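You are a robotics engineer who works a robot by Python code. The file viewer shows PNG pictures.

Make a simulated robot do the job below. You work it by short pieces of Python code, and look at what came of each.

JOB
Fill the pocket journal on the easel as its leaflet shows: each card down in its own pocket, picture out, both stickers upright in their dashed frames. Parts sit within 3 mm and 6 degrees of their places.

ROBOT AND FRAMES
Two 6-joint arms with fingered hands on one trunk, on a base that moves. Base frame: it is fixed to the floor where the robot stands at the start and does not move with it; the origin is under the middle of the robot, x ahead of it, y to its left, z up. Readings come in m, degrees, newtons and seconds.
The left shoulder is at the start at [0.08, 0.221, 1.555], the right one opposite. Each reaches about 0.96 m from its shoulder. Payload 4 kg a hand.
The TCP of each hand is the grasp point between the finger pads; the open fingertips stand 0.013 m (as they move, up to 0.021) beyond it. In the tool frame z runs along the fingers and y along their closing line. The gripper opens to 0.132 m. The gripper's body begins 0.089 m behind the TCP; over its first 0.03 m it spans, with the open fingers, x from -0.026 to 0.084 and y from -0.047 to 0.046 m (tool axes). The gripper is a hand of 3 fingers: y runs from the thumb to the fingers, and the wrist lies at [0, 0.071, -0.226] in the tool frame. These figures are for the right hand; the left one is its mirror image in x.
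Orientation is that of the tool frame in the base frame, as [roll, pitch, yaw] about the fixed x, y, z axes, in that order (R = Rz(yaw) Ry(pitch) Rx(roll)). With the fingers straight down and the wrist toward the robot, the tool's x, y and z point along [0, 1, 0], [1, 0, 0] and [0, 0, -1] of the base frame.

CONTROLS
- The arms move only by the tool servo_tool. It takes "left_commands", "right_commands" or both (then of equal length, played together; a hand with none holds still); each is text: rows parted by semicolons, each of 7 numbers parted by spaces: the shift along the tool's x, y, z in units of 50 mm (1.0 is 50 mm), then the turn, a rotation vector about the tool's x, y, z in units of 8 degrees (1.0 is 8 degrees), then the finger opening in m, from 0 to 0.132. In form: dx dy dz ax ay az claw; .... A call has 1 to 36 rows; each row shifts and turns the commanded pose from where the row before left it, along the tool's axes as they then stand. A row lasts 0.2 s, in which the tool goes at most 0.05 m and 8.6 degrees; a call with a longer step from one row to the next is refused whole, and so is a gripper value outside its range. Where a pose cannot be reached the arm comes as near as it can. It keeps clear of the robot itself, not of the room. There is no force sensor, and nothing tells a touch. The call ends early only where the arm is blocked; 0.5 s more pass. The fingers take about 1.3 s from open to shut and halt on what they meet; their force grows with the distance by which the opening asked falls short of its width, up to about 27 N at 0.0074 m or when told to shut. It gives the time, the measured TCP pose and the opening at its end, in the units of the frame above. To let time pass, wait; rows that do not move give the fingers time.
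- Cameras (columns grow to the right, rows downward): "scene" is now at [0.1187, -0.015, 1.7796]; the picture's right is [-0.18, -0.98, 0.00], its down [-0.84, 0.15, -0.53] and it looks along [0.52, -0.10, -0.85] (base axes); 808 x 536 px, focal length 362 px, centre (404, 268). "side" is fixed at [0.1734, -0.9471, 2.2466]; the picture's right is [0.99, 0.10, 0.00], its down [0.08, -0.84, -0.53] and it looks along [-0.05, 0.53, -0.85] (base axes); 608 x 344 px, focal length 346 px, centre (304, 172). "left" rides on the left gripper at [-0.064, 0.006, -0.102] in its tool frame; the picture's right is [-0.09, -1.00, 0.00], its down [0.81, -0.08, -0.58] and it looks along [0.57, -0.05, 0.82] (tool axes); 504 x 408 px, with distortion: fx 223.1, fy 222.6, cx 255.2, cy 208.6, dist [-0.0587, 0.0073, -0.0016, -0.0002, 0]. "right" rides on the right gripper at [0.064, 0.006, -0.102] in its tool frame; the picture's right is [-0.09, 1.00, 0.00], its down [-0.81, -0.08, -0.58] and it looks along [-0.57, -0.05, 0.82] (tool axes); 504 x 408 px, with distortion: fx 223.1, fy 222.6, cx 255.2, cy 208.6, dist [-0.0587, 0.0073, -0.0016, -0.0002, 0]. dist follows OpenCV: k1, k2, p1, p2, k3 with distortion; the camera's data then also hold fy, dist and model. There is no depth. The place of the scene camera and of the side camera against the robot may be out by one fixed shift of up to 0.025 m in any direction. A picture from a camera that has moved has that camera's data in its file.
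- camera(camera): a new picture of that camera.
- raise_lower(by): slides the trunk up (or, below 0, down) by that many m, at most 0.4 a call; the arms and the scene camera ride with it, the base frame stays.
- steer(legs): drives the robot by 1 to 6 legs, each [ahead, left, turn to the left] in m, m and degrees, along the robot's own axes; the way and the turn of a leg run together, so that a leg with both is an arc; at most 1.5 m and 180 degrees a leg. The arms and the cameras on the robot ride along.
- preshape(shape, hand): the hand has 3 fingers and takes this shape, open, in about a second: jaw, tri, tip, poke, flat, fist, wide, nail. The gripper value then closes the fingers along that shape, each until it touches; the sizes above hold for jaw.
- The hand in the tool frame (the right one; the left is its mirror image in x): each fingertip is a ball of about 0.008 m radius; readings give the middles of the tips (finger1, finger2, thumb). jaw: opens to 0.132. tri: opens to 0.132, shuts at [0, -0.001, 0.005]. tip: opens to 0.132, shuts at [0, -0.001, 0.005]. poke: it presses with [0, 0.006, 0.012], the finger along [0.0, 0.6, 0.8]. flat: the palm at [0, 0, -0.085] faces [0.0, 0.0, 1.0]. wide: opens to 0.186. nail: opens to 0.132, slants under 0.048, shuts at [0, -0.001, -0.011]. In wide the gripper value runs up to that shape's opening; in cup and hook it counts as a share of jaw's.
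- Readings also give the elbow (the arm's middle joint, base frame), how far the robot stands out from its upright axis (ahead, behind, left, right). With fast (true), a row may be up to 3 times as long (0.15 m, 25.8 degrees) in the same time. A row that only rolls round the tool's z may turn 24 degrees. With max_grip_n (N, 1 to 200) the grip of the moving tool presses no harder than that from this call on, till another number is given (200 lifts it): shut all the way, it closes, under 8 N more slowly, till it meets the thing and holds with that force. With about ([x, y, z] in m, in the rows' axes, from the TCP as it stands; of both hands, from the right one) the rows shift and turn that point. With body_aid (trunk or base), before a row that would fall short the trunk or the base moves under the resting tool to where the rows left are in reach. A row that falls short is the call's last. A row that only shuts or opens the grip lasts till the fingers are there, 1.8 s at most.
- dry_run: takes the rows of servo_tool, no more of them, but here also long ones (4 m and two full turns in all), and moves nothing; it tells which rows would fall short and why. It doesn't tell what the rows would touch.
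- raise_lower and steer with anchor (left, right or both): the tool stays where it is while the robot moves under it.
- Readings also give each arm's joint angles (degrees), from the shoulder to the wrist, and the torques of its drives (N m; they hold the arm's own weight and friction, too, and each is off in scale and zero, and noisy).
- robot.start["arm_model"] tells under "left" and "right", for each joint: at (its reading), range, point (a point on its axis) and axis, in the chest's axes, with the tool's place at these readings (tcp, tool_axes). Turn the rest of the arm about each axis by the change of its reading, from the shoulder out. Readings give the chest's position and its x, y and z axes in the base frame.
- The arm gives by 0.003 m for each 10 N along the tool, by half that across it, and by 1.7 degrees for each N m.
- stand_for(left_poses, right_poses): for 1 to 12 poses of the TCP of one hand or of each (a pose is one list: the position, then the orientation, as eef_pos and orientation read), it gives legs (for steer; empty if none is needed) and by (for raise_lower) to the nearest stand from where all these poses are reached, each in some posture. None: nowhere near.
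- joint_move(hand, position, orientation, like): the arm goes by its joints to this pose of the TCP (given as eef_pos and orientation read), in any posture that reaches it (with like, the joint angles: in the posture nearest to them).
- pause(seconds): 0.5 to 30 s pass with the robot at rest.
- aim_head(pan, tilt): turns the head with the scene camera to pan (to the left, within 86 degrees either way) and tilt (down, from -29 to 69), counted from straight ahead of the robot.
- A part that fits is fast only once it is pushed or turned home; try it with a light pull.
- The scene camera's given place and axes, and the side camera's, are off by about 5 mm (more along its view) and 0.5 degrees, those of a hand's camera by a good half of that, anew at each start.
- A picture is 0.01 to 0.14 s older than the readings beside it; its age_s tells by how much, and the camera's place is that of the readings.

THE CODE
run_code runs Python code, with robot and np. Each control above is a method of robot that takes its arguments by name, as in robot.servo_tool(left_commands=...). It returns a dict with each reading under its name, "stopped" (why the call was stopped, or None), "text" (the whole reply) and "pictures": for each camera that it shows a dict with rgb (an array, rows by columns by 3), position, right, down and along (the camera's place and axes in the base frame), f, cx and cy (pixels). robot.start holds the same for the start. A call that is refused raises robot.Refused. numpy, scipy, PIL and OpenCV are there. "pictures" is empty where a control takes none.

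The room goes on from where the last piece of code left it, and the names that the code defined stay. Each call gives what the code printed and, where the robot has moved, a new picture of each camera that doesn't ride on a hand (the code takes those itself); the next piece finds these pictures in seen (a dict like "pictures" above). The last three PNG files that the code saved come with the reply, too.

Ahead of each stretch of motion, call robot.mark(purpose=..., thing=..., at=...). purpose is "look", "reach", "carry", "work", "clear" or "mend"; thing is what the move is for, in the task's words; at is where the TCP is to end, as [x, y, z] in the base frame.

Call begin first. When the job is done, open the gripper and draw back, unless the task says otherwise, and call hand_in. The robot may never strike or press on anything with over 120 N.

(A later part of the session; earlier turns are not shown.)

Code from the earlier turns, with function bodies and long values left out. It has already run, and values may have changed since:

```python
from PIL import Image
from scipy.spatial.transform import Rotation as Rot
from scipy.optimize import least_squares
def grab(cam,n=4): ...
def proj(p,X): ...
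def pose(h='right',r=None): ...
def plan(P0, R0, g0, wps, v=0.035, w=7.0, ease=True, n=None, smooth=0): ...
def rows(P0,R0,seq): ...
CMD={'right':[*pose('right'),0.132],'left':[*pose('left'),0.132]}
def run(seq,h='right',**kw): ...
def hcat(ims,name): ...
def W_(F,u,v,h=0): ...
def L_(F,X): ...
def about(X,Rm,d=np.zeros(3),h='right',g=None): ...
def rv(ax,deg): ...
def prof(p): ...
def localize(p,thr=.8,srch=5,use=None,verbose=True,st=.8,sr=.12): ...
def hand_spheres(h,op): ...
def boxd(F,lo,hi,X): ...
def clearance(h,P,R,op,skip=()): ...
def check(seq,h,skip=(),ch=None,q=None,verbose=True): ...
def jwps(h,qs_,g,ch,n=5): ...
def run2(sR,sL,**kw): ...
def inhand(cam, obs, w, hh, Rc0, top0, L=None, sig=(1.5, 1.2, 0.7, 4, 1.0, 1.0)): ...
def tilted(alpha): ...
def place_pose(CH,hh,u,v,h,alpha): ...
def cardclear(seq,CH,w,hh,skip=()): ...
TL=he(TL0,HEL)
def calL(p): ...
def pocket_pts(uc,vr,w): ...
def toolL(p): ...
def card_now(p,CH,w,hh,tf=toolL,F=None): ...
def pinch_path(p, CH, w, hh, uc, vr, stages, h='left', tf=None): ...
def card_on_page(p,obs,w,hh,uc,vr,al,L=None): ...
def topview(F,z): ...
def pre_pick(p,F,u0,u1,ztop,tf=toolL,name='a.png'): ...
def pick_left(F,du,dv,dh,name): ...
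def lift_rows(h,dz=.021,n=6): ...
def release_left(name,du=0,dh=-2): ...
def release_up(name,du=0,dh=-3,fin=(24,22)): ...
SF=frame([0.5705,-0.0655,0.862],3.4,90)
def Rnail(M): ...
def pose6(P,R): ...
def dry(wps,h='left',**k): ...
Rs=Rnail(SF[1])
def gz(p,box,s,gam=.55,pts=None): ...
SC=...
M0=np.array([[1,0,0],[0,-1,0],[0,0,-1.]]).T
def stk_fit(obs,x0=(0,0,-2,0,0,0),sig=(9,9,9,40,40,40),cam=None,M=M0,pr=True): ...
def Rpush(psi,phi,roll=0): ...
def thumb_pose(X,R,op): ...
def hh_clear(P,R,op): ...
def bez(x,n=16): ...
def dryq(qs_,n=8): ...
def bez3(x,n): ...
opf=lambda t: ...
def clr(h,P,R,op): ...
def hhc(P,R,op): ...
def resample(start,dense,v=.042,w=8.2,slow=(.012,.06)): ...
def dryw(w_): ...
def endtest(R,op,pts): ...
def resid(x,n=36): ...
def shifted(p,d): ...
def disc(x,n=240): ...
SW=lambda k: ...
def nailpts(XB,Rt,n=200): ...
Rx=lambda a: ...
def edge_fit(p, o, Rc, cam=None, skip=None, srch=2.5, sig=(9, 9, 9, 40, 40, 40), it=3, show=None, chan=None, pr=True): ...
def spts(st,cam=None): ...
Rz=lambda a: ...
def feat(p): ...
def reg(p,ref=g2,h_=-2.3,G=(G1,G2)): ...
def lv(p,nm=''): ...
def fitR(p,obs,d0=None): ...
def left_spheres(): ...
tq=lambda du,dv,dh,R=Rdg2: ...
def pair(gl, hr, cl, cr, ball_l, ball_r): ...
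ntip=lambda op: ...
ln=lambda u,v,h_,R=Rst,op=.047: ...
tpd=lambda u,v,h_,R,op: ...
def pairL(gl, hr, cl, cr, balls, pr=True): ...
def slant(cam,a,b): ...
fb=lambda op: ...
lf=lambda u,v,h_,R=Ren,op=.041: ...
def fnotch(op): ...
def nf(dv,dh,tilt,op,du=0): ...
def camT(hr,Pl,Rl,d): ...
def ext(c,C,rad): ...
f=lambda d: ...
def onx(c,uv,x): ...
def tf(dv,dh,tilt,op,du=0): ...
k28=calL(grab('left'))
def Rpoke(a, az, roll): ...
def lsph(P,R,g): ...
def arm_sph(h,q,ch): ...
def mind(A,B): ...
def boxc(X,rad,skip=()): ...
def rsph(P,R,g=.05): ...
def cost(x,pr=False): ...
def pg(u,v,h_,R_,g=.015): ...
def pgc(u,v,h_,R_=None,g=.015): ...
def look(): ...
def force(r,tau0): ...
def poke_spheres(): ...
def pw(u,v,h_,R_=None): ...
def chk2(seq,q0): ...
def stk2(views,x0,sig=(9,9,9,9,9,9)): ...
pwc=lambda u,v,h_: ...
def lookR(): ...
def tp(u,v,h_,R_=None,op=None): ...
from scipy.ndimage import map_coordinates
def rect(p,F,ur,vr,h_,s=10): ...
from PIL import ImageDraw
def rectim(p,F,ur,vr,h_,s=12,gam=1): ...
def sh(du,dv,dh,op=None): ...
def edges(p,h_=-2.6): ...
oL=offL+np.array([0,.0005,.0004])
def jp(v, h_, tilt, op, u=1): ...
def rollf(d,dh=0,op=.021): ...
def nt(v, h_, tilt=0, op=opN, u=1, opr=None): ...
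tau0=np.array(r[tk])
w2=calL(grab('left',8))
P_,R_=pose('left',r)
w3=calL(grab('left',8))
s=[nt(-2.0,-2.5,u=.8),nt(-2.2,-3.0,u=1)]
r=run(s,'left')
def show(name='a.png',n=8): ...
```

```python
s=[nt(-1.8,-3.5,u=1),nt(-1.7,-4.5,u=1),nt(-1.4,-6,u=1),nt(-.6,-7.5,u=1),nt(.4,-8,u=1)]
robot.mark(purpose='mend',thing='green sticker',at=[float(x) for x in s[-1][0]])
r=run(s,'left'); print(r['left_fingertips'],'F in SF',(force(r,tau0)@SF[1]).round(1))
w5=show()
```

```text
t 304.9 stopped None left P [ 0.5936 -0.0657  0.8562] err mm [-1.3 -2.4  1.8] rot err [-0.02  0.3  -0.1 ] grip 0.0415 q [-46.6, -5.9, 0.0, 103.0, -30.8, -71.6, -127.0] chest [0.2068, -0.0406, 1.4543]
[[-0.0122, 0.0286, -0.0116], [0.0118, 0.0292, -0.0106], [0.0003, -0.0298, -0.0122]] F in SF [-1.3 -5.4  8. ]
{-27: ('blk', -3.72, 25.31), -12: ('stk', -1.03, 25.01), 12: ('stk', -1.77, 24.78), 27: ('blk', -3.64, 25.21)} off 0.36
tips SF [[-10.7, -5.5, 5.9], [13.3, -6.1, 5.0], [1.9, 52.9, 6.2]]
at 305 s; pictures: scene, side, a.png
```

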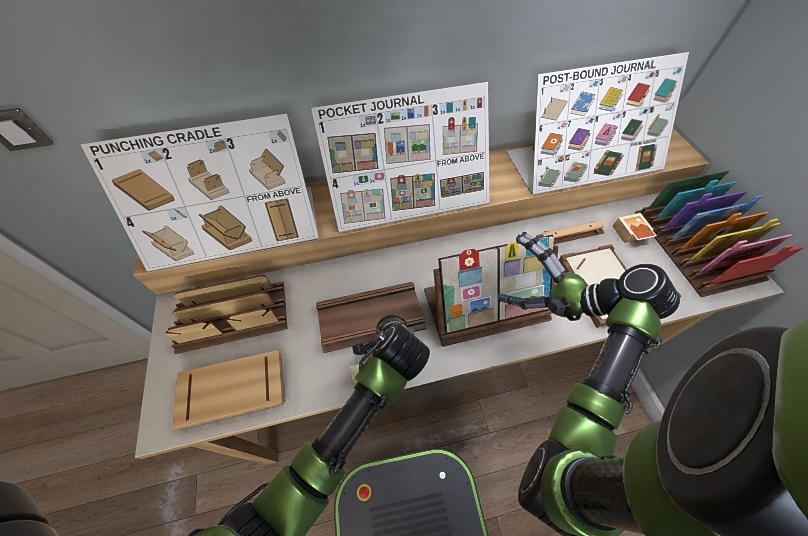

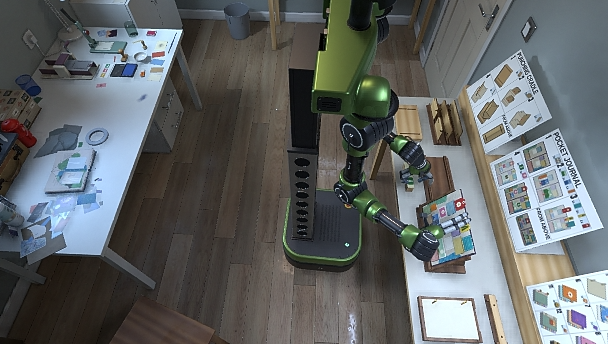

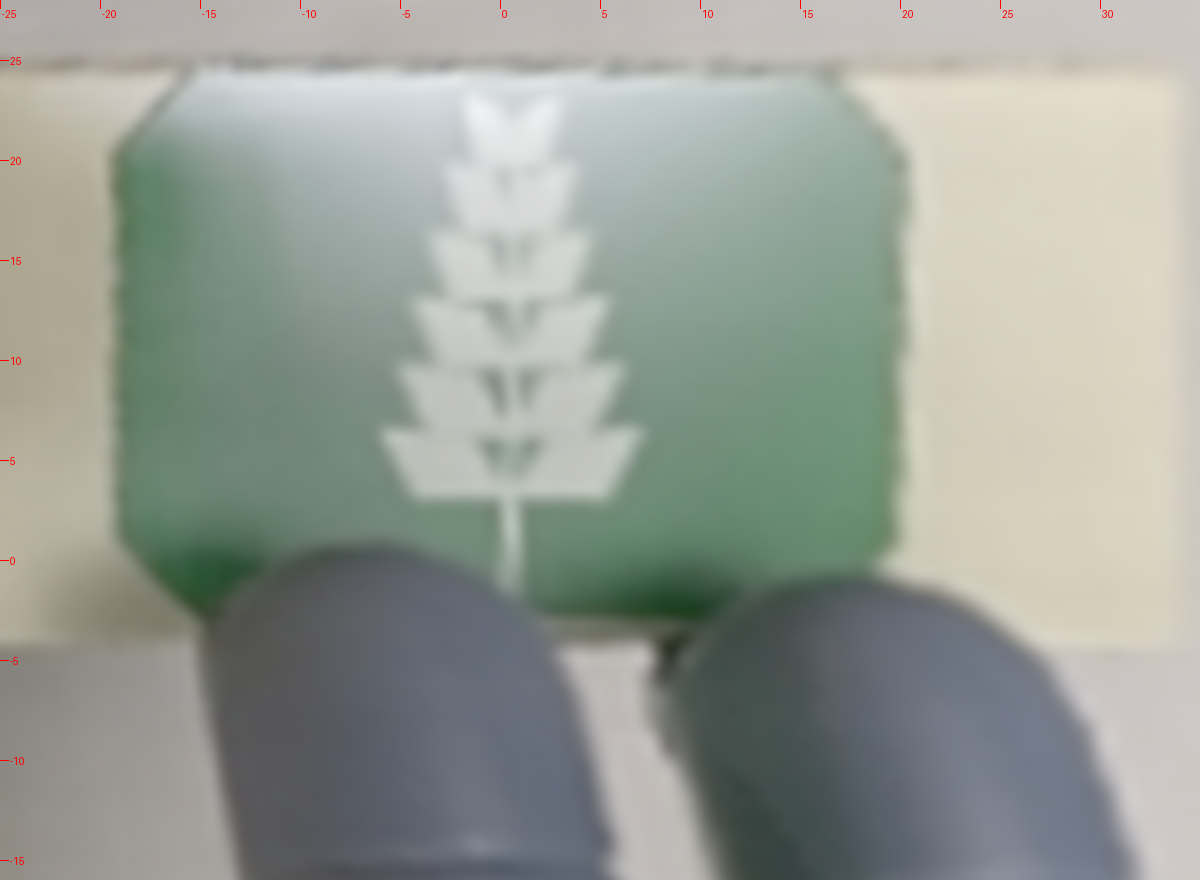

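```python
s=[nt(1.2,-8.2,u=1),nt(2.2,-8.3,u=1),nt(3.2,-8.3,u=1)]
robot.mark(purpose='mend',thing='green sticker',at=[float(x) for x in s[-1][0]])
r=run(s,'left'); print(r['left_fingertips'],'F in SF',(force(r,tau0)@SF[1]).round(1))
w6=show()
```

```text
t 306.1 stopped None left P [ 0.5949 -0.0653  0.8587] err mm [-2.8 -2.2  4.6] rot err [-0.23  0.59 -0.2 ] grip 0.0415 q [-46.2, -5.5, 0.0, 102.9, -30.4, -71.6, -127.6] chest [0.2057, -0.0409, 1.4546]
[[-0.0116, 0.0283, -0.0118], [0.0118, 0.0308, -0.0099], [0.0003, -0.0298, -0.0122]] F in SF [-1.7 -9.3 10.6]
{-27: ('blk', -4.13, 25.53), -12: ('stk', -1.34, 25.08), 12: ('stk', -0.64, 24.99), 27: ('blk', -3.33, 25.45)} off 0.59
tips SF [[-10.5, -3.8, 8.8], [12.9, -6.4, 7.0], [1.6, 54.3, 8.6]]
at 306 s; pictures: scene, side, a.png
```

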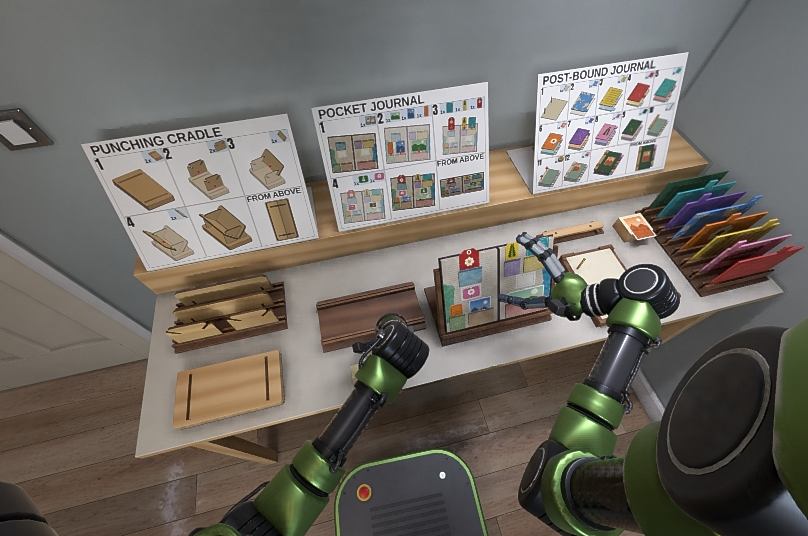

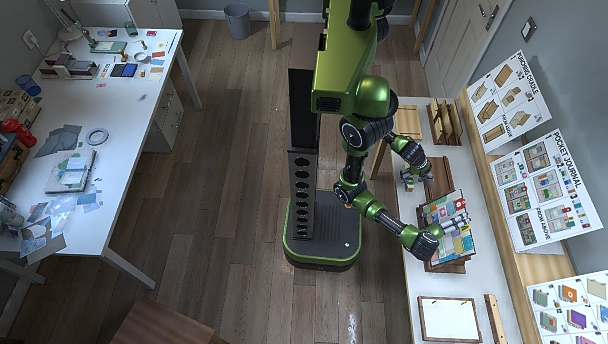

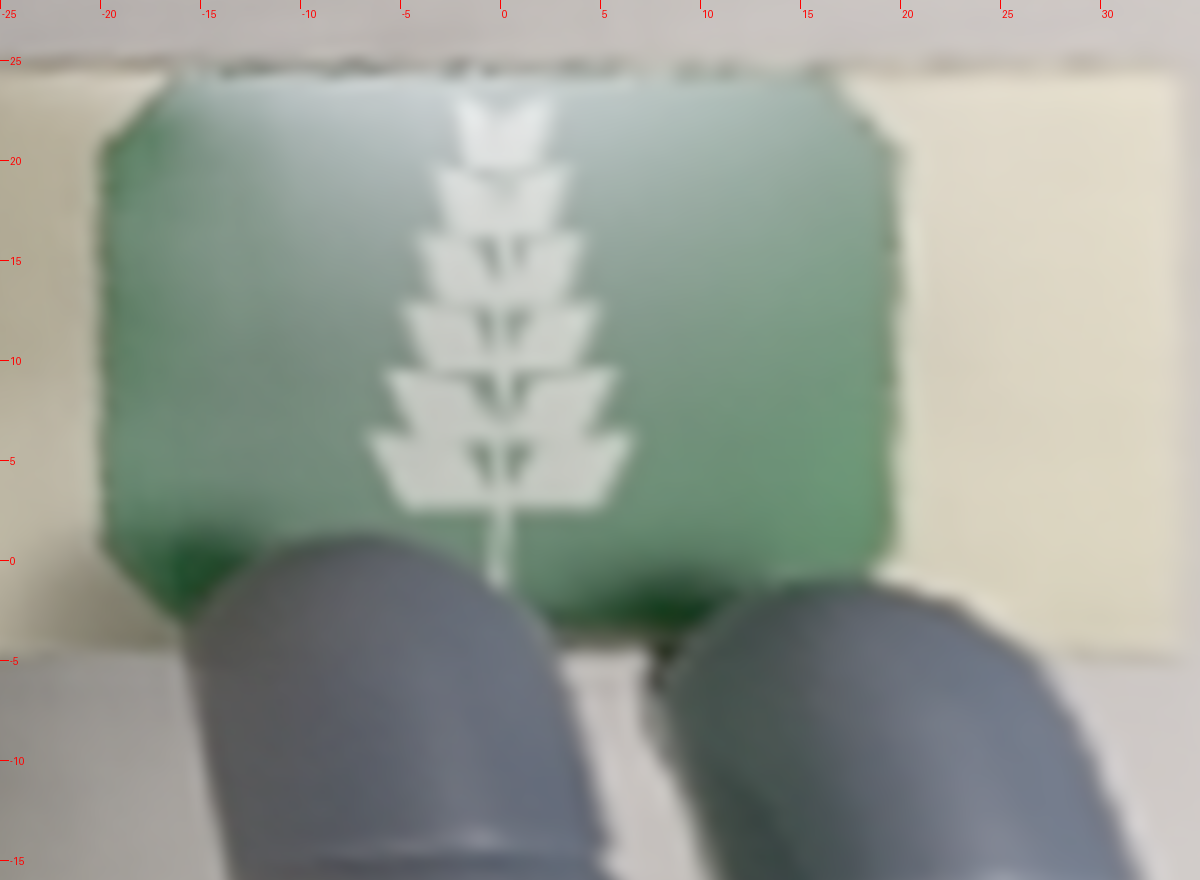

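```python
s=[nt(3.1,-7,u=1),nt(3.0,-5.5,u=1),nt(2.8,-4.2,u=1),nt(2.6,-3,u=1)]
robot.mark(purpose='mend',thing='green sticker',at=[float(x) for x in s[-1][0]])
r=run(s,'left'); print(r['left_fingertips'],'F in SF',(force(r,tau0)@SF[1]).round(1))
w7=show()
```

```text
t 307.5 stopped None left P [ 0.5965 -0.0661  0.8582] err mm [-0.6 -3.  -1.2] rot err [-0.02  0.3   0.  ] grip 0.0399 q [-46.4, -5.5, 0.0, 103.0, -30.9, -71.8, -127.3] chest [0.2085, -0.0415, 1.4541]
[[-0.0119, 0.0284, -0.0106], [0.0121, 0.0279, -0.0107], [0.0003, -0.0298, -0.0122]] F in SF [-0.4  1.5  0.8]
{-27: ('blk', -3.3, 26.51), -12: ('stk', -2.52, 26.79), 12: ('stk', -3.32, 27.05), 27: ('blk', -4.52, 26.52)} off 1.62
tips SF [[-9.8, -2.4, 6.9], [14.2, -1.9, 7.0], [2.4, 55.8, 8.2]]
at 308 s; pictures: scene, side, a.png
```

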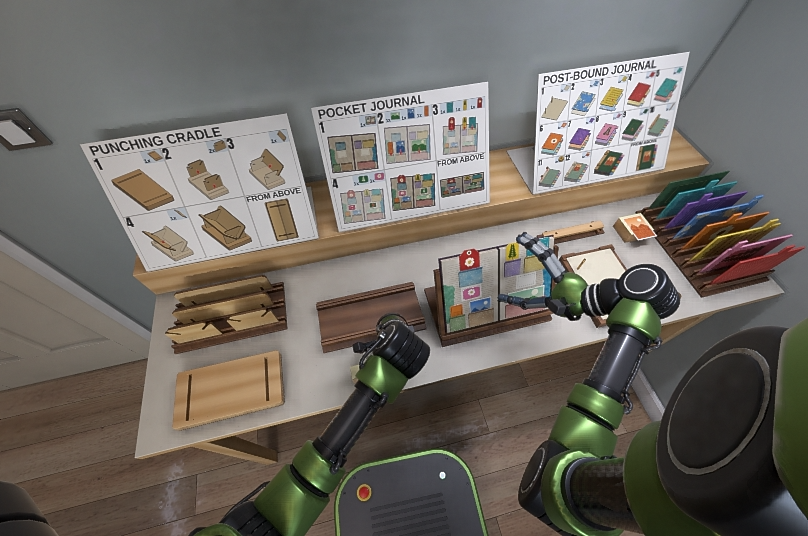

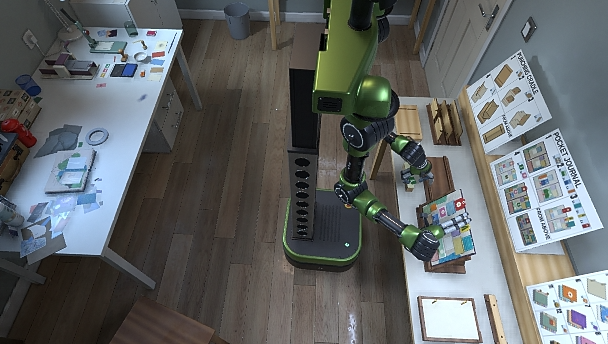

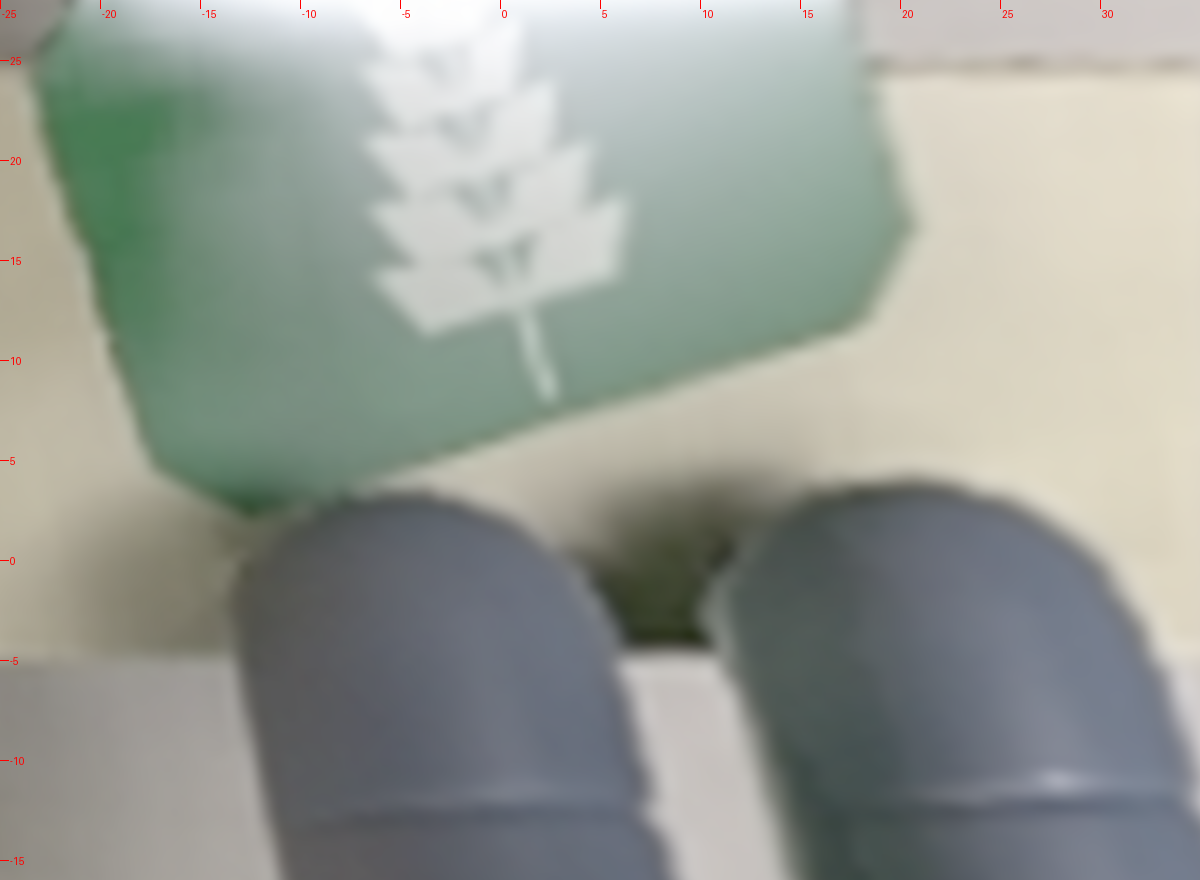

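```python
F7=(W_(SF,0,1.62,0),SF[1])
rectim(w7,F7,(-40,45),(-12,62),-2.8,s=13,gam=.7).save('a.png')
hcat([gz(w7,(170,130,360,260),6)],'b.png')
print(L_(F7,w7['position']))
```

```text
[-64.2553  21.0314 105.3891]
at 308 s; pictures: a.png, b.png
```

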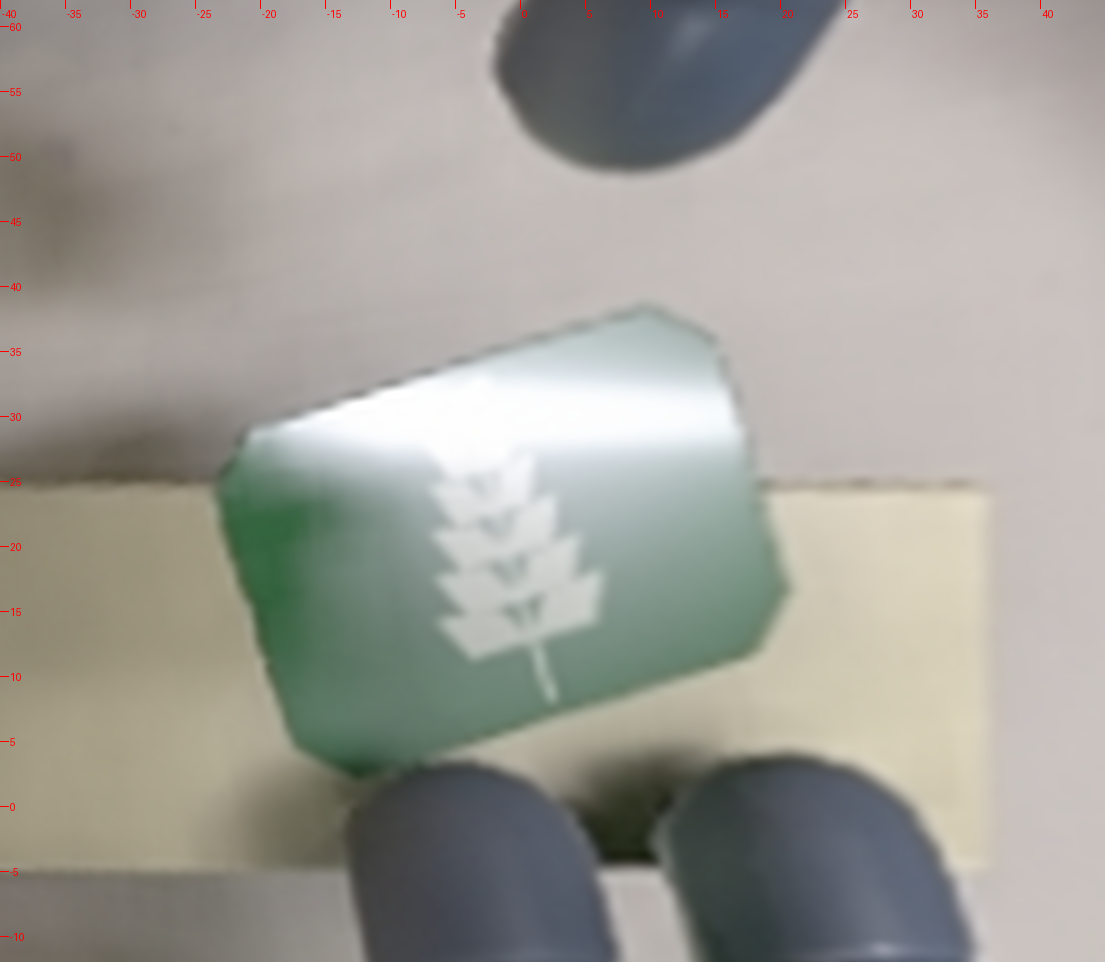

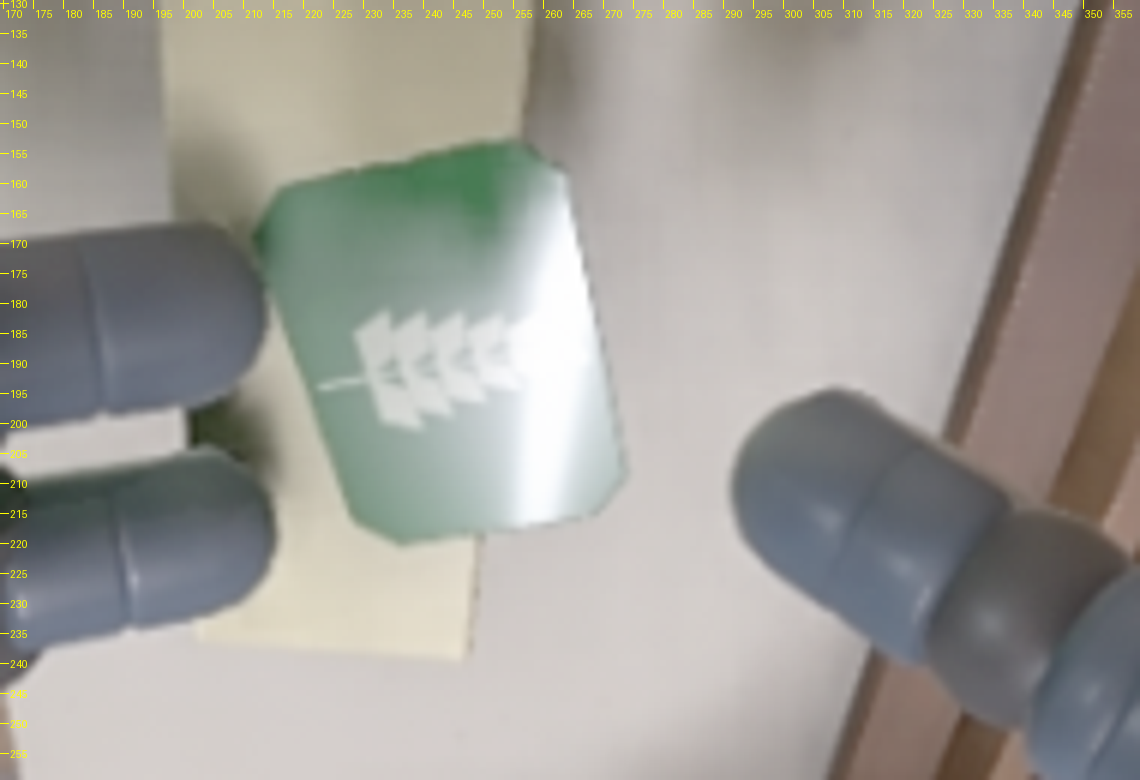

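```python
ims=[]
for k in ['k25','k26','k27','k28','k29','k30']:
    p=globals()[k]; Pl,Rl=toolL(p); print(k,'TCP SF',L_(SF,Pl).round(1),'tilt',np.degrees(Rot.from_matrix(Rs.T@Rl).as_rotvec()).round(1))
    I=gz(p,(195,140,315,240),4); ImageDraw.Draw(I).text((200,20),k,fill='red'); ims.append(I)
o=Image.new('RGB',(1440,800))
for i,I in enumerate(ims): o.paste(I,((i%3)*480,(i//3)*400))
o.save('a.png')
ims=[]
for k in ['h43','h44','h45','h46','h47','h48']:
    p=globals()[k]; c=proj(p,W_(SF,-66,15,0))[0]
    I=gz(p,(int(c[0]-40),int(c[1]-25),int(c[0]+40),int(c[1]+25)),6,gam=.5); ImageDraw.Draw(I).text((200,20),k,fill='red'); ims.append(I)
o=Image.new('RGB',(1440,600))
for i,I in enumerate(ims): o.paste(I,((i%3)*480,(i//3)*300))
o.save('b.png')
```

```text
k25 TCP SF [-67.4  17.2  -7.5] tilt [-8.  -0.2 -0.2]
k26 TCP SF [-65.7  23.9  -8.7] tilt [-8.  -0.1 -0.1]
k27 TCP SF [-64.4  15.2  -3.5] tilt [-7.9 -0.1 -0.1]
k28 TCP SF [-65.1  15.   -4.9] tilt [-8.  -0.2 -0.1]
k29 TCP SF [-65.  15.  -5.] tilt [-8.  -0.2 -0.1]
k30 TCP SF [-66.6  12.3   3.4] tilt [-8.  -0.2 -0.1]
at 308 s; pictures: a.png, b.png
```

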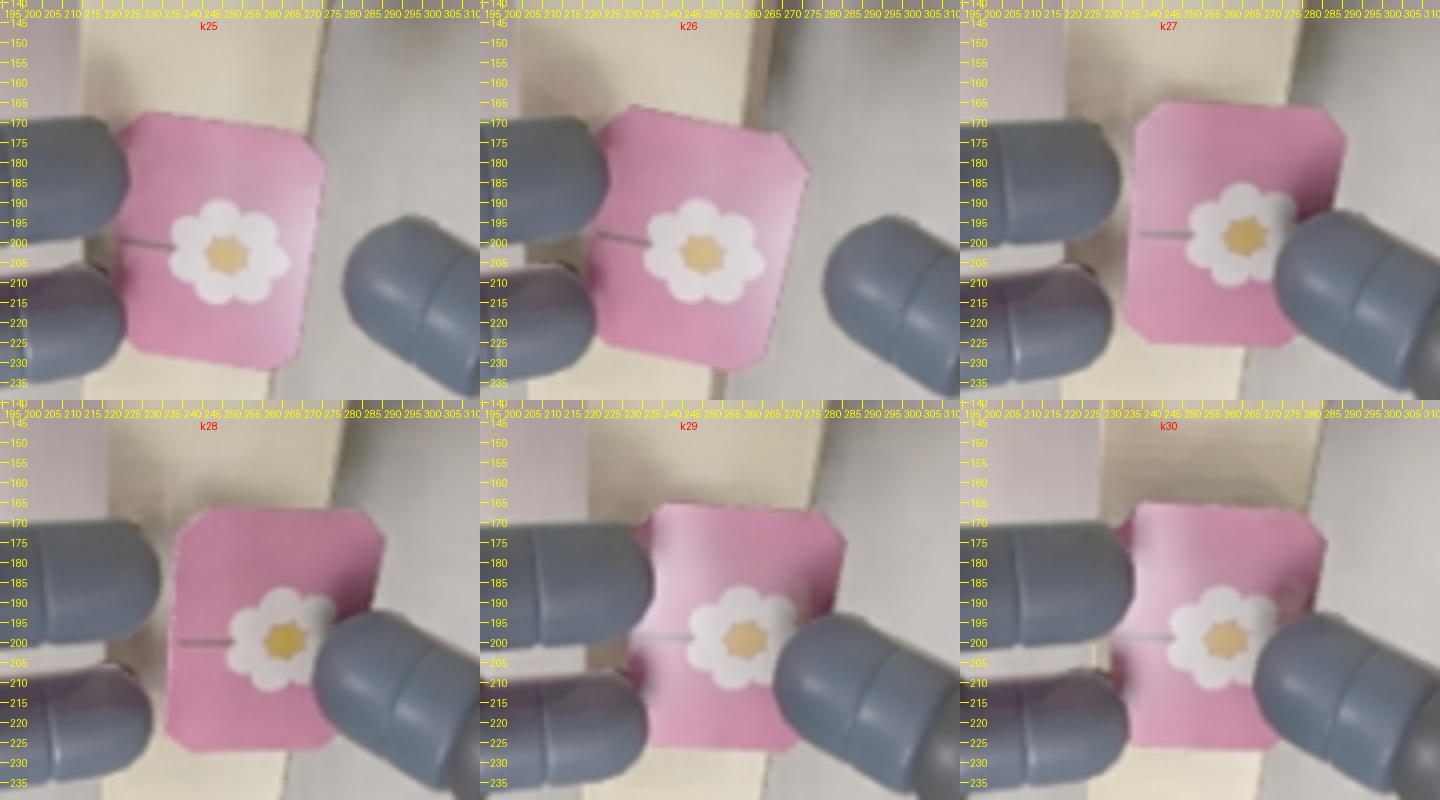

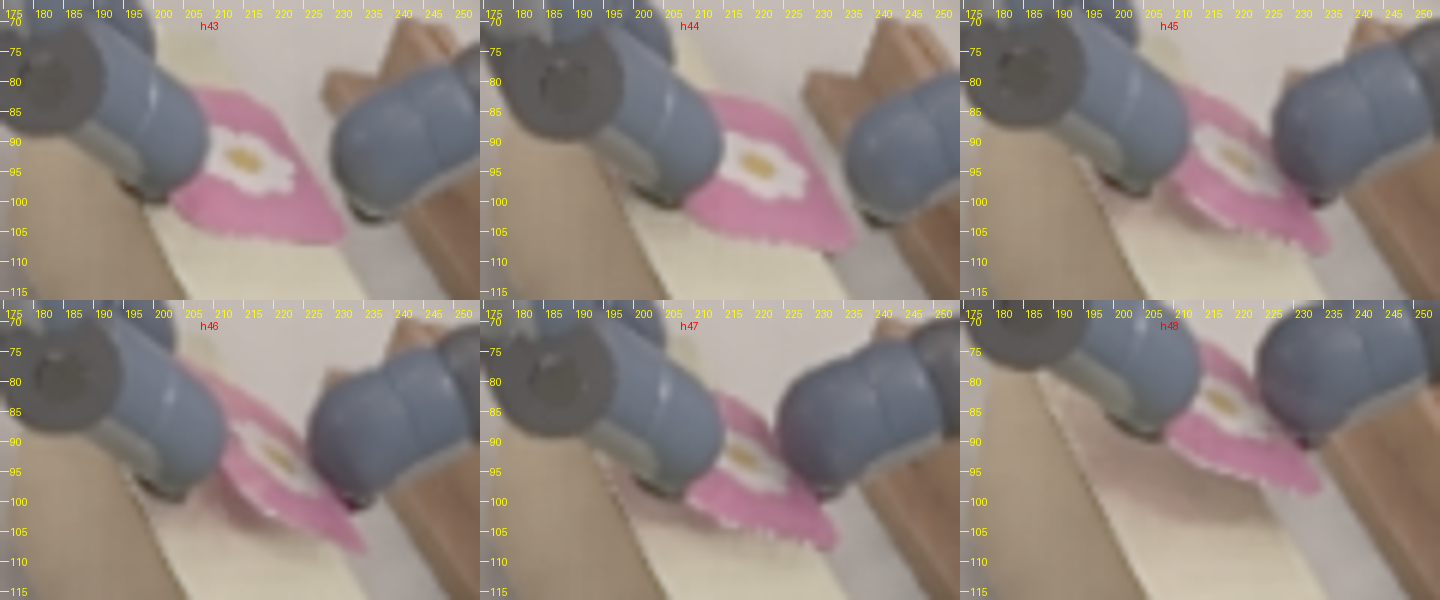

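```python
POLY=np.array([SC[k] for k in ['BLs','BLb','BRb','BRs','TRs','TRt','TLt','TLs']],float)
def outline_pts(step=1.3):
    P_=[];Nn=[]
    for a,b in zip(POLY,np.roll(POLY,-1,0)):
        L=np.linalg.norm(b-a); d=(b-a)/L
        for t in np.arange(1.2,L-1.0,step): P_.append(a+d*t); Nn.append([d[1],-d[0]])
    return np.c_[np.array(P_),np.zeros(len(P_))],np.c_[np.array(Nn),np.zeros(len(P_))]
OP_,ON_=outline_pts()
def spose(y): return y[:3]/1000, Rot.from_rotvec(np.radians(y[3:])).as_matrix()@M0
def autofit(p,x0,col,sig=(5,5,5,15,15,15),srch=3,pr=True,name=None,thr=None):
    im=p['rgb'].astype(float); S_=(im[...,0]-im[...,1]) if col=='pink' else (im[...,1]-im[...,0]); thr=thr or (22 if col=='pink' else 9)
    y=np.array(x0,float); x0=y.copy()
    for it,sr in enumerate((srch,2,1.5)):
        o,Rc_=spose(y); a=proj(TL,o+OP_@Rc_.T/1000); b=proj(TL,o+(OP_+.3*ON_)@Rc_.T/1000)
        tg=proj(TL,o+(OP_+.3*np.cross([0,0,1],ON_))@Rc_.T/1000)-a; n=np.c_[tg[:,1],-tg[:,0]]; n/=np.linalg.norm(n,axis=1)[:,None]; n*=np.sign((n*(b-a)).sum(1))[:,None]
        ts=np.arange(-sr-1.5,sr+1.51,.25); Pp=a[:,None]+ts[None,:,None]*n[:,None]
        pr_=map_coordinates(S_,[Pp[...,1],Pp[...,0]],order=1); lum=map_coordinates(im.mean(2),[Pp[...,1],Pp[...,0]],order=1)
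        bl=map_coordinates(im[...,2]-im[...,0],[Pp[...,1],Pp[...,0]],order=1)
        g_=pr_[:,:-12]-pr_[:,12:]; j=g_.argmax(1); ok=(g_.max(1)>thr); E=[]
        for i in range(len(a)):
            seg=pr_[i,j[i]:j[i]+13]; mid=(seg[0]+seg[-1])/2; k=np.argmax(seg<mid); k=max(k,1)
            t=ts[j[i]+k-1]+.25*(seg[k-1]-mid)/(seg[k-1]-seg[k]+1e-9); E.append(a[i]+t*n[i])
            if bl[i,min(j[i]+14,len(ts)-1)]>4: ok[i]=False
        E=np.array(E)
        f=lambda z:np.r_[(((proj(TL,spose(z)[0]+OP_[ok]@spose(z)[1].T/1000)-E[ok])*n[ok]).sum(1))/.35,(z-x0)/np.array(sig)]
        s_=least_squares(f,y,loss='soft_l1'); y=s_.x
    if pr: print('fit',y.round(2),'sd',np.sqrt(np.diag(np.linalg.inv(s_.jac.T@s_.jac))).round(1),'n',ok.sum(),'med',round(np.median(np.abs(s_.fun[:-6]))*.35,2),
                 'far',((spose(y)[0]+spose(y)[1]@[0,.014,0])*1000).round(1),'near',((spose(y)[0]+spose(y)[1]@[0,-.014,0])*1000).round(1))
    return y,E[ok]
print(M0)
res={}
for k,x0 in [('k25',(1,4,0,8,0,0)),('k26',(1,4,0,8,0,0)),('k27',(0,-2,0,0,0,0)),('k28',(0,-3,-3,-10,0,0)),('k29',(0,-1.3,-3.9,0,0,0)),('k30',(0,-1.3,-3.9,0,0,0))]:
    print(k,end=' '); res[k]=autofit(globals()[k],x0,'pink',srch=5)
Pl,Rl=toolL(w7); Xc=W_(F7,-1.4,20.3,-2.8); print('green in tool',(Rl.T@(Xc-Pl)*1000).round(1))
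yg,E=autofit(w7,(*(Rl.T@(Xc-Pl)*1000),0,0,-17.6),'green')
```

```text
[[ 1.  0.  0.]
 [ 0. -1.  0.]
 [ 0.  0. -1.]]
k25 fit [ 4.05  3.04 -1.32  8.81  3.5  -0.35] sd [0.3 0.1 0.5 0.7 0.6 0.3] n 80 med 0.18 far [  3.9 -10.8  -3.5] near [ 4.2 16.9  0.8]
k26 fit [ 2.59  4.02 -3.33  8.19  1.28  3.59] sd [0.2 0.1 0.4 0.6 0.4 0.2] n 80 med 0.2 far [ 3.4 -9.8 -5.3] near [ 1.7 17.8 -1.3]
k27 fit [-0.39 -4.06 -2.94 -3.48  0.02  0.3 ] sd [0.2 0.  0.3 0.6 0.3 0.2] n 72 med 0.15 far [ -0.3 -18.   -2.1] near [-0.5  9.9 -3.8]
k28 fit [-0.11 -4.16 -3.84 -8.91  0.25  0.47] sd [0.2 0.  0.3 0.5 0.4 0.2] n 70 med 0.12 far [  0.  -18.   -1.7] near [-0.2  9.7 -6. ]
k29 fit [ 2.36 -2.65  0.75  1.81  4.23 -2.67] sd [0.5 0.2 0.8 2.  0.8 1.1] n 52 med 0.24 far [  1.7 -16.6   0.3] near [ 3.  11.3  1.2]
k30 fit [ 1.75 -2.79 -0.23  4.34  3.31 -4.43] sd [0.4 0.1 0.7 1.2 0.8 0.7] n 50 med 0.23 far [  0.6 -16.7  -1.3] near [ 2.9 11.1  0.8]
green in tool [-4.2  5.8 -1.3]
fit [ -4.72   5.74  -2.53   0.51  -0.65 -17.19] sd [0.2 0.  0.3 0.6 0.4 0.2] n 84 med 0.15 far [-8.9 -7.6 -2.7] near [-0.6 19.1 -2.4]
at 308 s; pictures: none, as the robot has not moved
```

```python
print([ (j['range']) for j in robot.start['arm_model']['left']['joints']] if 'joints' in robot.start['arm_model']['left'] else robot.start['arm_model']['left'].keys())
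Rz_=lambda a:Rot.from_euler('z',a,degrees=True).as_matrix(); Ry_=lambda a:Rot.from_euler('y',a,degrees=True).as_matrix()
G=dict(c=np.array([-2.6,21.2]),psi=17.4)
def eng(yf,hf,op=.0205,dx=0,roll=-4,tilt=-8):
    # sticker's far-edge middle at tool y=yf; finger nail tips (as at 0.0205) at height hf
    ps=np.radians(G['psi']); R_=Rz_(G['psi'])@Rs@Rx(tilt)@Ry_(roll); f=G['c']+14*np.array([-np.sin(ps),np.cos(ps)])+dx*np.array([np.cos(ps),np.sin(ps)])
    P_=W_(SF,*f,0)-R_@np.array([0,yf/1000,-.002]); P_[2]=W_(SF,0,0,hf)[2]-(R_@np.array([0,.01445,-.0005]))[2]
    return (P_+oL,R_,op)
def stkclr(P_,R_,op):
    out=[]; ps=np.radians(G['psi']); Rg=Rot.from_euler('z',ps).as_matrix()
    pts=np.array([[x,y,0] for x in np.arange(-20,20.1,1) for y in np.arange(-14,14.1,1) if abs(x)+abs(y)<=30.4])@Rg.T+[*G['c'],-3.2]
    for c_,rad in [((0,-op/2-.009,-.011),9),((0,-op/2-.0065,-.002),1.5),((.012,op/2+.005,-.0015),1),((-.012,op/2+.005,-.0015),1)]:
        X=L_(SF,P_-oL+R_@np.array(c_)); out.append(np.linalg.norm(pts-X,axis=1).min()-rad)
    return np.round(out,1)
w=[nt(1.8,1,u=1),eng(-7,4.5,op=.024),eng(-10,1.6),eng(-11.3,0.2)]
s=plan(*CMD['left'],w,v=.006,w=4.5)
for x in s: print(stkclr(*x),round(x[2],4),end=' | ')
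Q=check(s,'left',skip=('block',))
print(robot.dry_run(left_commands=rows(*CMD['left'][:2],s))['text'][:200])
```

```text
dict_keys(['at', 'range', 'point', 'axis', 'slides', 'tcp', 'tool_axes'])
[12.4 13.9  9.1  2.9] 0.04 | [13.3 13.9  9.5  5.2] 0.0384 | [12.8 13.3  7.8  6. ] 0.0349 | [12.2 12.6  6.8  7. ] 0.0314 | [11.7 11.8  6.8  7.9] 0.0279 | [11.1 10.9  7.2  8.8] 0.0244 | [5.6 5.3 4.  5.6] 0.0205 | [3.9 3.9 2.7 4.3] 0.0205 | left 8 rows; clearance (15.9, 'grey', 2, 'row', 5) ik err 0.0 q min [ -46.   -5.   98.  -31.  -87. -128.] max [ -43.    1.  103.  -30.  -72. -119.]
every row is in reach
left fingertips at the last pose, as now bent (base frame): [[0.564, -0.06, 0.874], [0.573, -0.082, 0.872], [0.622, -0.051, 0.867]]
at 308 s; pictures: scene, side
```

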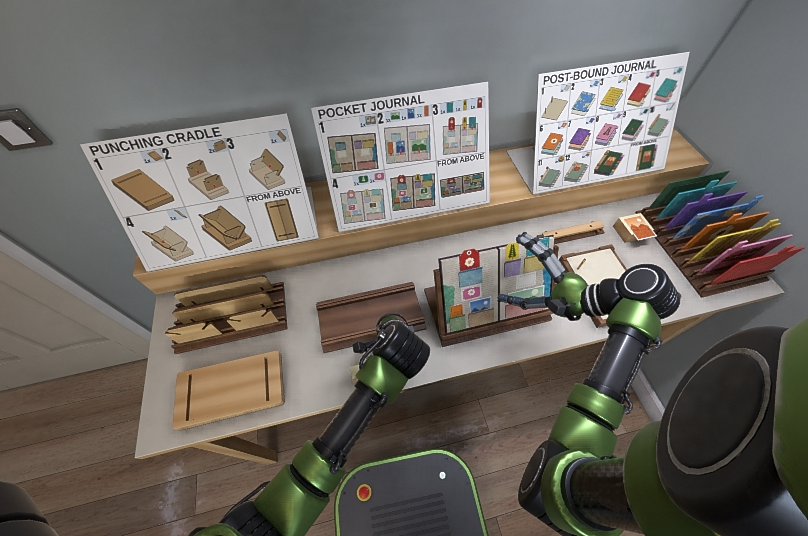

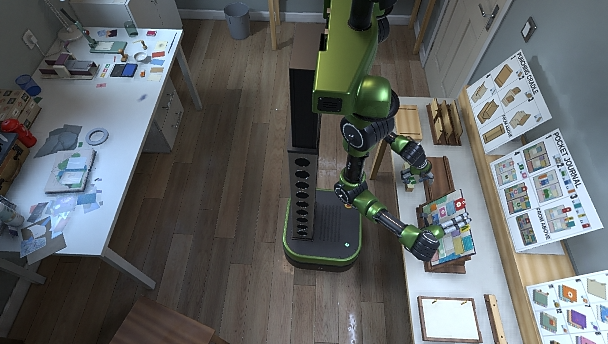

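```python
w=[nt(1.8,1,u=1),eng(-7,4.5,op=.024),eng(-9.5,2),eng(-10.8,0.6)]
s=plan(*CMD['left'],w,n=9,v=.006,w=4.5)
ops=[.04,.04,.04,.035,.030,.025,.0205,.0205,.0205]
s=[(a,b,o) for (a,b,_),o in zip(s,ops)]
for x in s: print(stkclr(*x),end=' | ')
Q=check(s,'left',skip=('block',))
robot.mark(purpose='reach',thing='green sticker',at=[float(x) for x in eng(-18,0)[0]])
r=run(s,'left'); print(r['left_fingertips'])
P_,R_=pose('left',r); print('TCP',L_(SF,P_).round(1),'cmd',L_(SF,CMD['left'][0]-oL).round(1))
w8=calL(grab('left',8))
y8,E=autofit(w8,(0,3,-1,8,-4,0),'green',srch=5)
hcat([gz(w8,(195,140,315,245),8,pts=None)],'a.png')
```

```text
[12.2 13.9  9.   2.5] | [13.7 14.4 10.3  5.3] | [14.4 15.3  9.9  6.4] | [13.2 13.8  7.8  6.6] | [12.  12.2  6.6  7.4] | [10.8 10.7  6.8  8. ] | [9.9 9.3 6.9 8.6] | [5.9 5.6 4.1 5.7] | [4.5 4.5 3.1 4.7] | left 9 rows; clearance (16.4, 'grey', 2, 'row', 5) ik err 0.0 q min [ -46.   -5.   98.  -31.  -87. -128.] max [ -43.    1.  103.  -30.  -72. -119.]
t 309.8 stopped None left P [ 0.5943 -0.0614  0.8604] err mm [ 0.  -2.8 -0.6] rot err [0.01 0.09 0.16] grip 0.0201 q [-44.5, 0.6, 0.0, 97.9, -30.4, -87.4, -117.9] chest [0.2086, -0.0417, 1.4541]
[[-0.0115, 0.0174, -0.0113], [0.0124, 0.0181, -0.0103], [0.0, -0.0189, -0.012]]
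TCP [-2.7 24.  -1.6] cmd [-3.6 24.  -1.9]
fit [0.09 3.48 0.62 7.12 5.09 0.19] sd [0.2 0.1 0.4 0.9 0.5 0.3] n 59 med 0.17 far [  0.1 -10.4  -1.1] near [ 0.1 17.4  2.4]
at 310 s; pictures: scene, side, a.png
```

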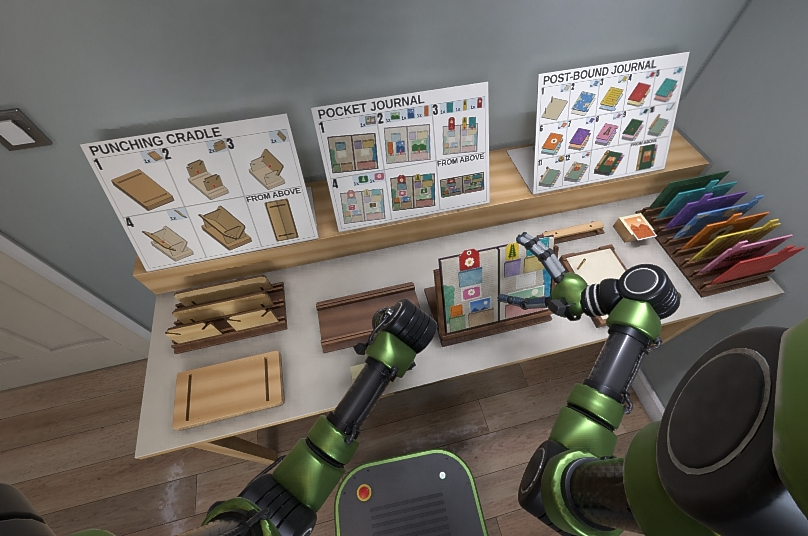

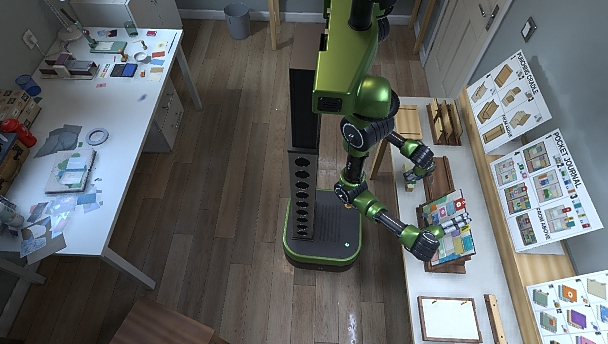

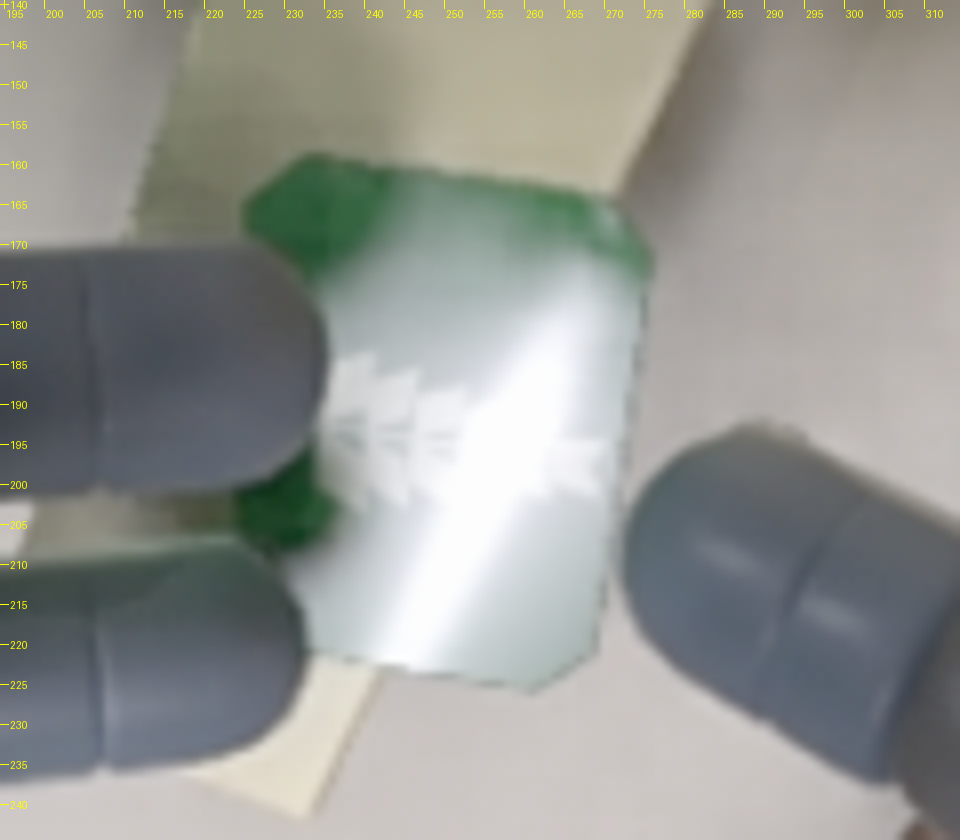

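```python
s=[eng(-12.3,.3),eng(-13.7,-.4),eng(-14.8,-.9),eng(-16,-1),eng(-17.1,-1),eng(-18,-1)]
robot.mark(purpose='reach',thing='green sticker',at=[float(x) for x in s[-1][0]])
r=run(s,'left'); print(r['left_fingertips'])
P_,R_=pose('left',r); print('TCP',L_(SF,P_).round(1),'cmd',L_(SF,CMD['left'][0]-oL).round(1))
w9=calL(grab('left',8))
y9,E=autofit(w9,(0,-3.7,-3,-5,0,0),'green',srch=5)
hcat([gz(w9,(195,140,315,245),6),gz(k28,(195,140,315,245),6)],'a.png')
```

```text
t 311.2 stopped None left P [ 0.5882 -0.063   0.859 ] err mm [ 0.6 -1.8 -0.4] rot err [-0.05 -0.04  0.16] grip 0.0206 q [-45.4, 0.1, 0.0, 98.4, -30.6, -87.7, -117.1] chest [0.2089, -0.0416, 1.4541]
[[-0.0115, 0.0174, -0.0113], [0.0114, 0.0191, -0.0106], [0.0003, -0.0201, -0.0119]]
TCP [-1.4 17.8 -3. ] cmd [-1.5 17.2 -3.5]
fit [ 0.22 -2.31 -1.    7.3   4.95  0.26] sd [0.2 0.1 0.3 0.9 0.5 0.3] n 60 med 0.15 far [  0.2 -16.2  -2.8] near [ 0.2 11.6  0.8]
at 311 s; pictures: scene, side, a.png
```

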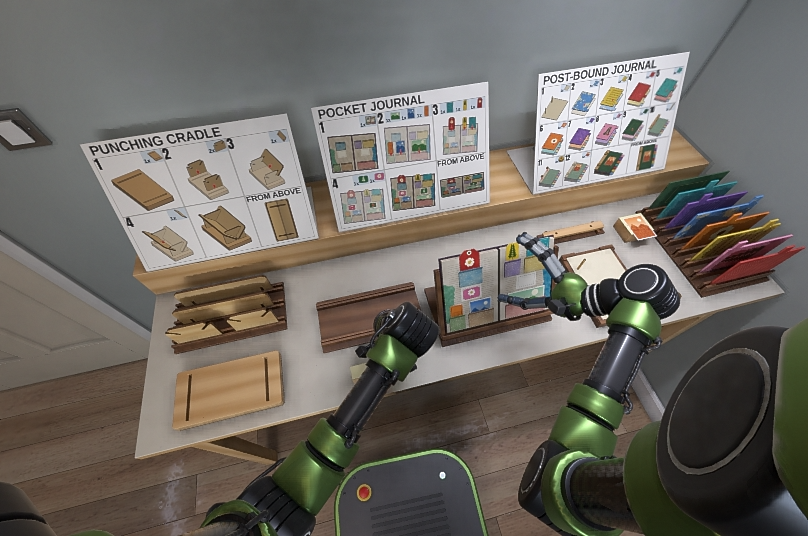

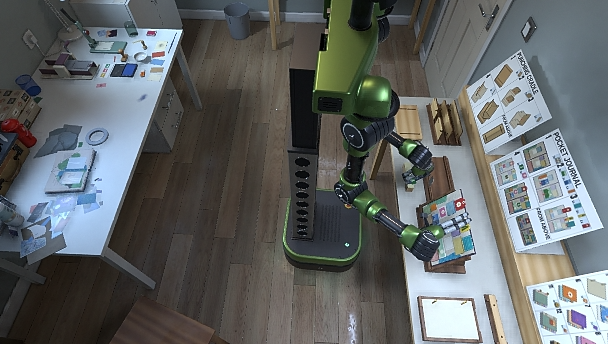

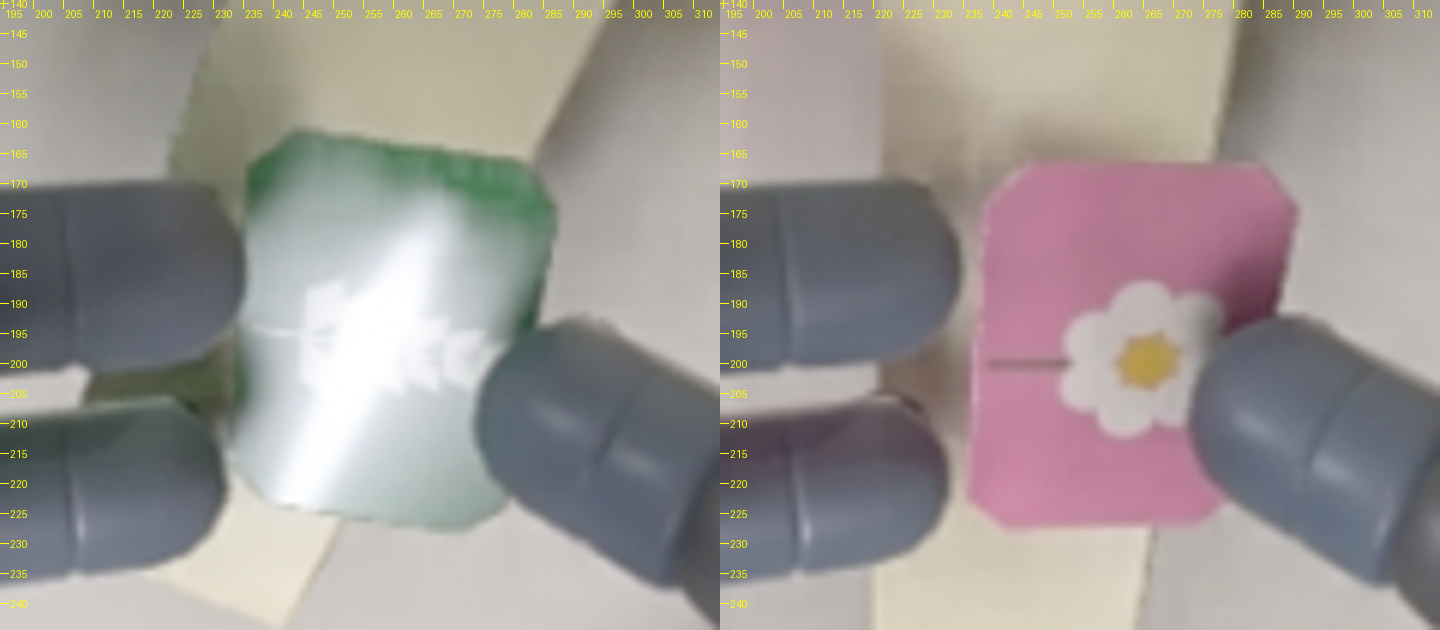

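```python
s=[eng(-18.8,-1.4),eng(-19.6,-1.7),eng(-20.3,-1.8)]
robot.mark(purpose='reach',thing='green sticker',at=[float(x) for x in s[-1][0]])
r=run(s,'left'); print(r['left_fingertips'])
P_,R_=pose('left',r); print('TCP',L_(SF,P_).round(1),'cmd',L_(SF,CMD['left'][0]-oL).round(1))
w10=calL(grab('left',8))
y10,E=autofit(w10,(0,-4,-3,-3,0,0),'green',srch=5)
hcat([gz(w10,(195,140,315,245),6),gz(k28,(195,140,315,245),6)],'a.png')
```

```text
t 312.4 stopped None left P [ 0.5869 -0.0646  0.8596] err mm [ 1.4 -2.6  1. ] rot err [ 0.11 -0.19  0.14] grip 0.0213 q [-45.8, 0.0, 0.0, 98.6, -30.8, -87.9, -116.7] chest [0.2089, -0.0414, 1.4541]
[[-0.0115, 0.0174, -0.0113], [0.0114, 0.0191, -0.0106], [0.0003, -0.0201, -0.0119]]
TCP [ 0.1 16.4 -2.4] cmd [-0.8 15.1 -4.3]
fit [-0.06 -4.81 -0.7   7.16  4.9   0.32] sd [0.2 0.1 0.3 0.7 0.4 0.3] n 71 med 0.14 far [ -0.1 -18.7  -2.4] near [-0.1  9.1  1. ]
at 312 s; pictures: scene, side, a.png
```

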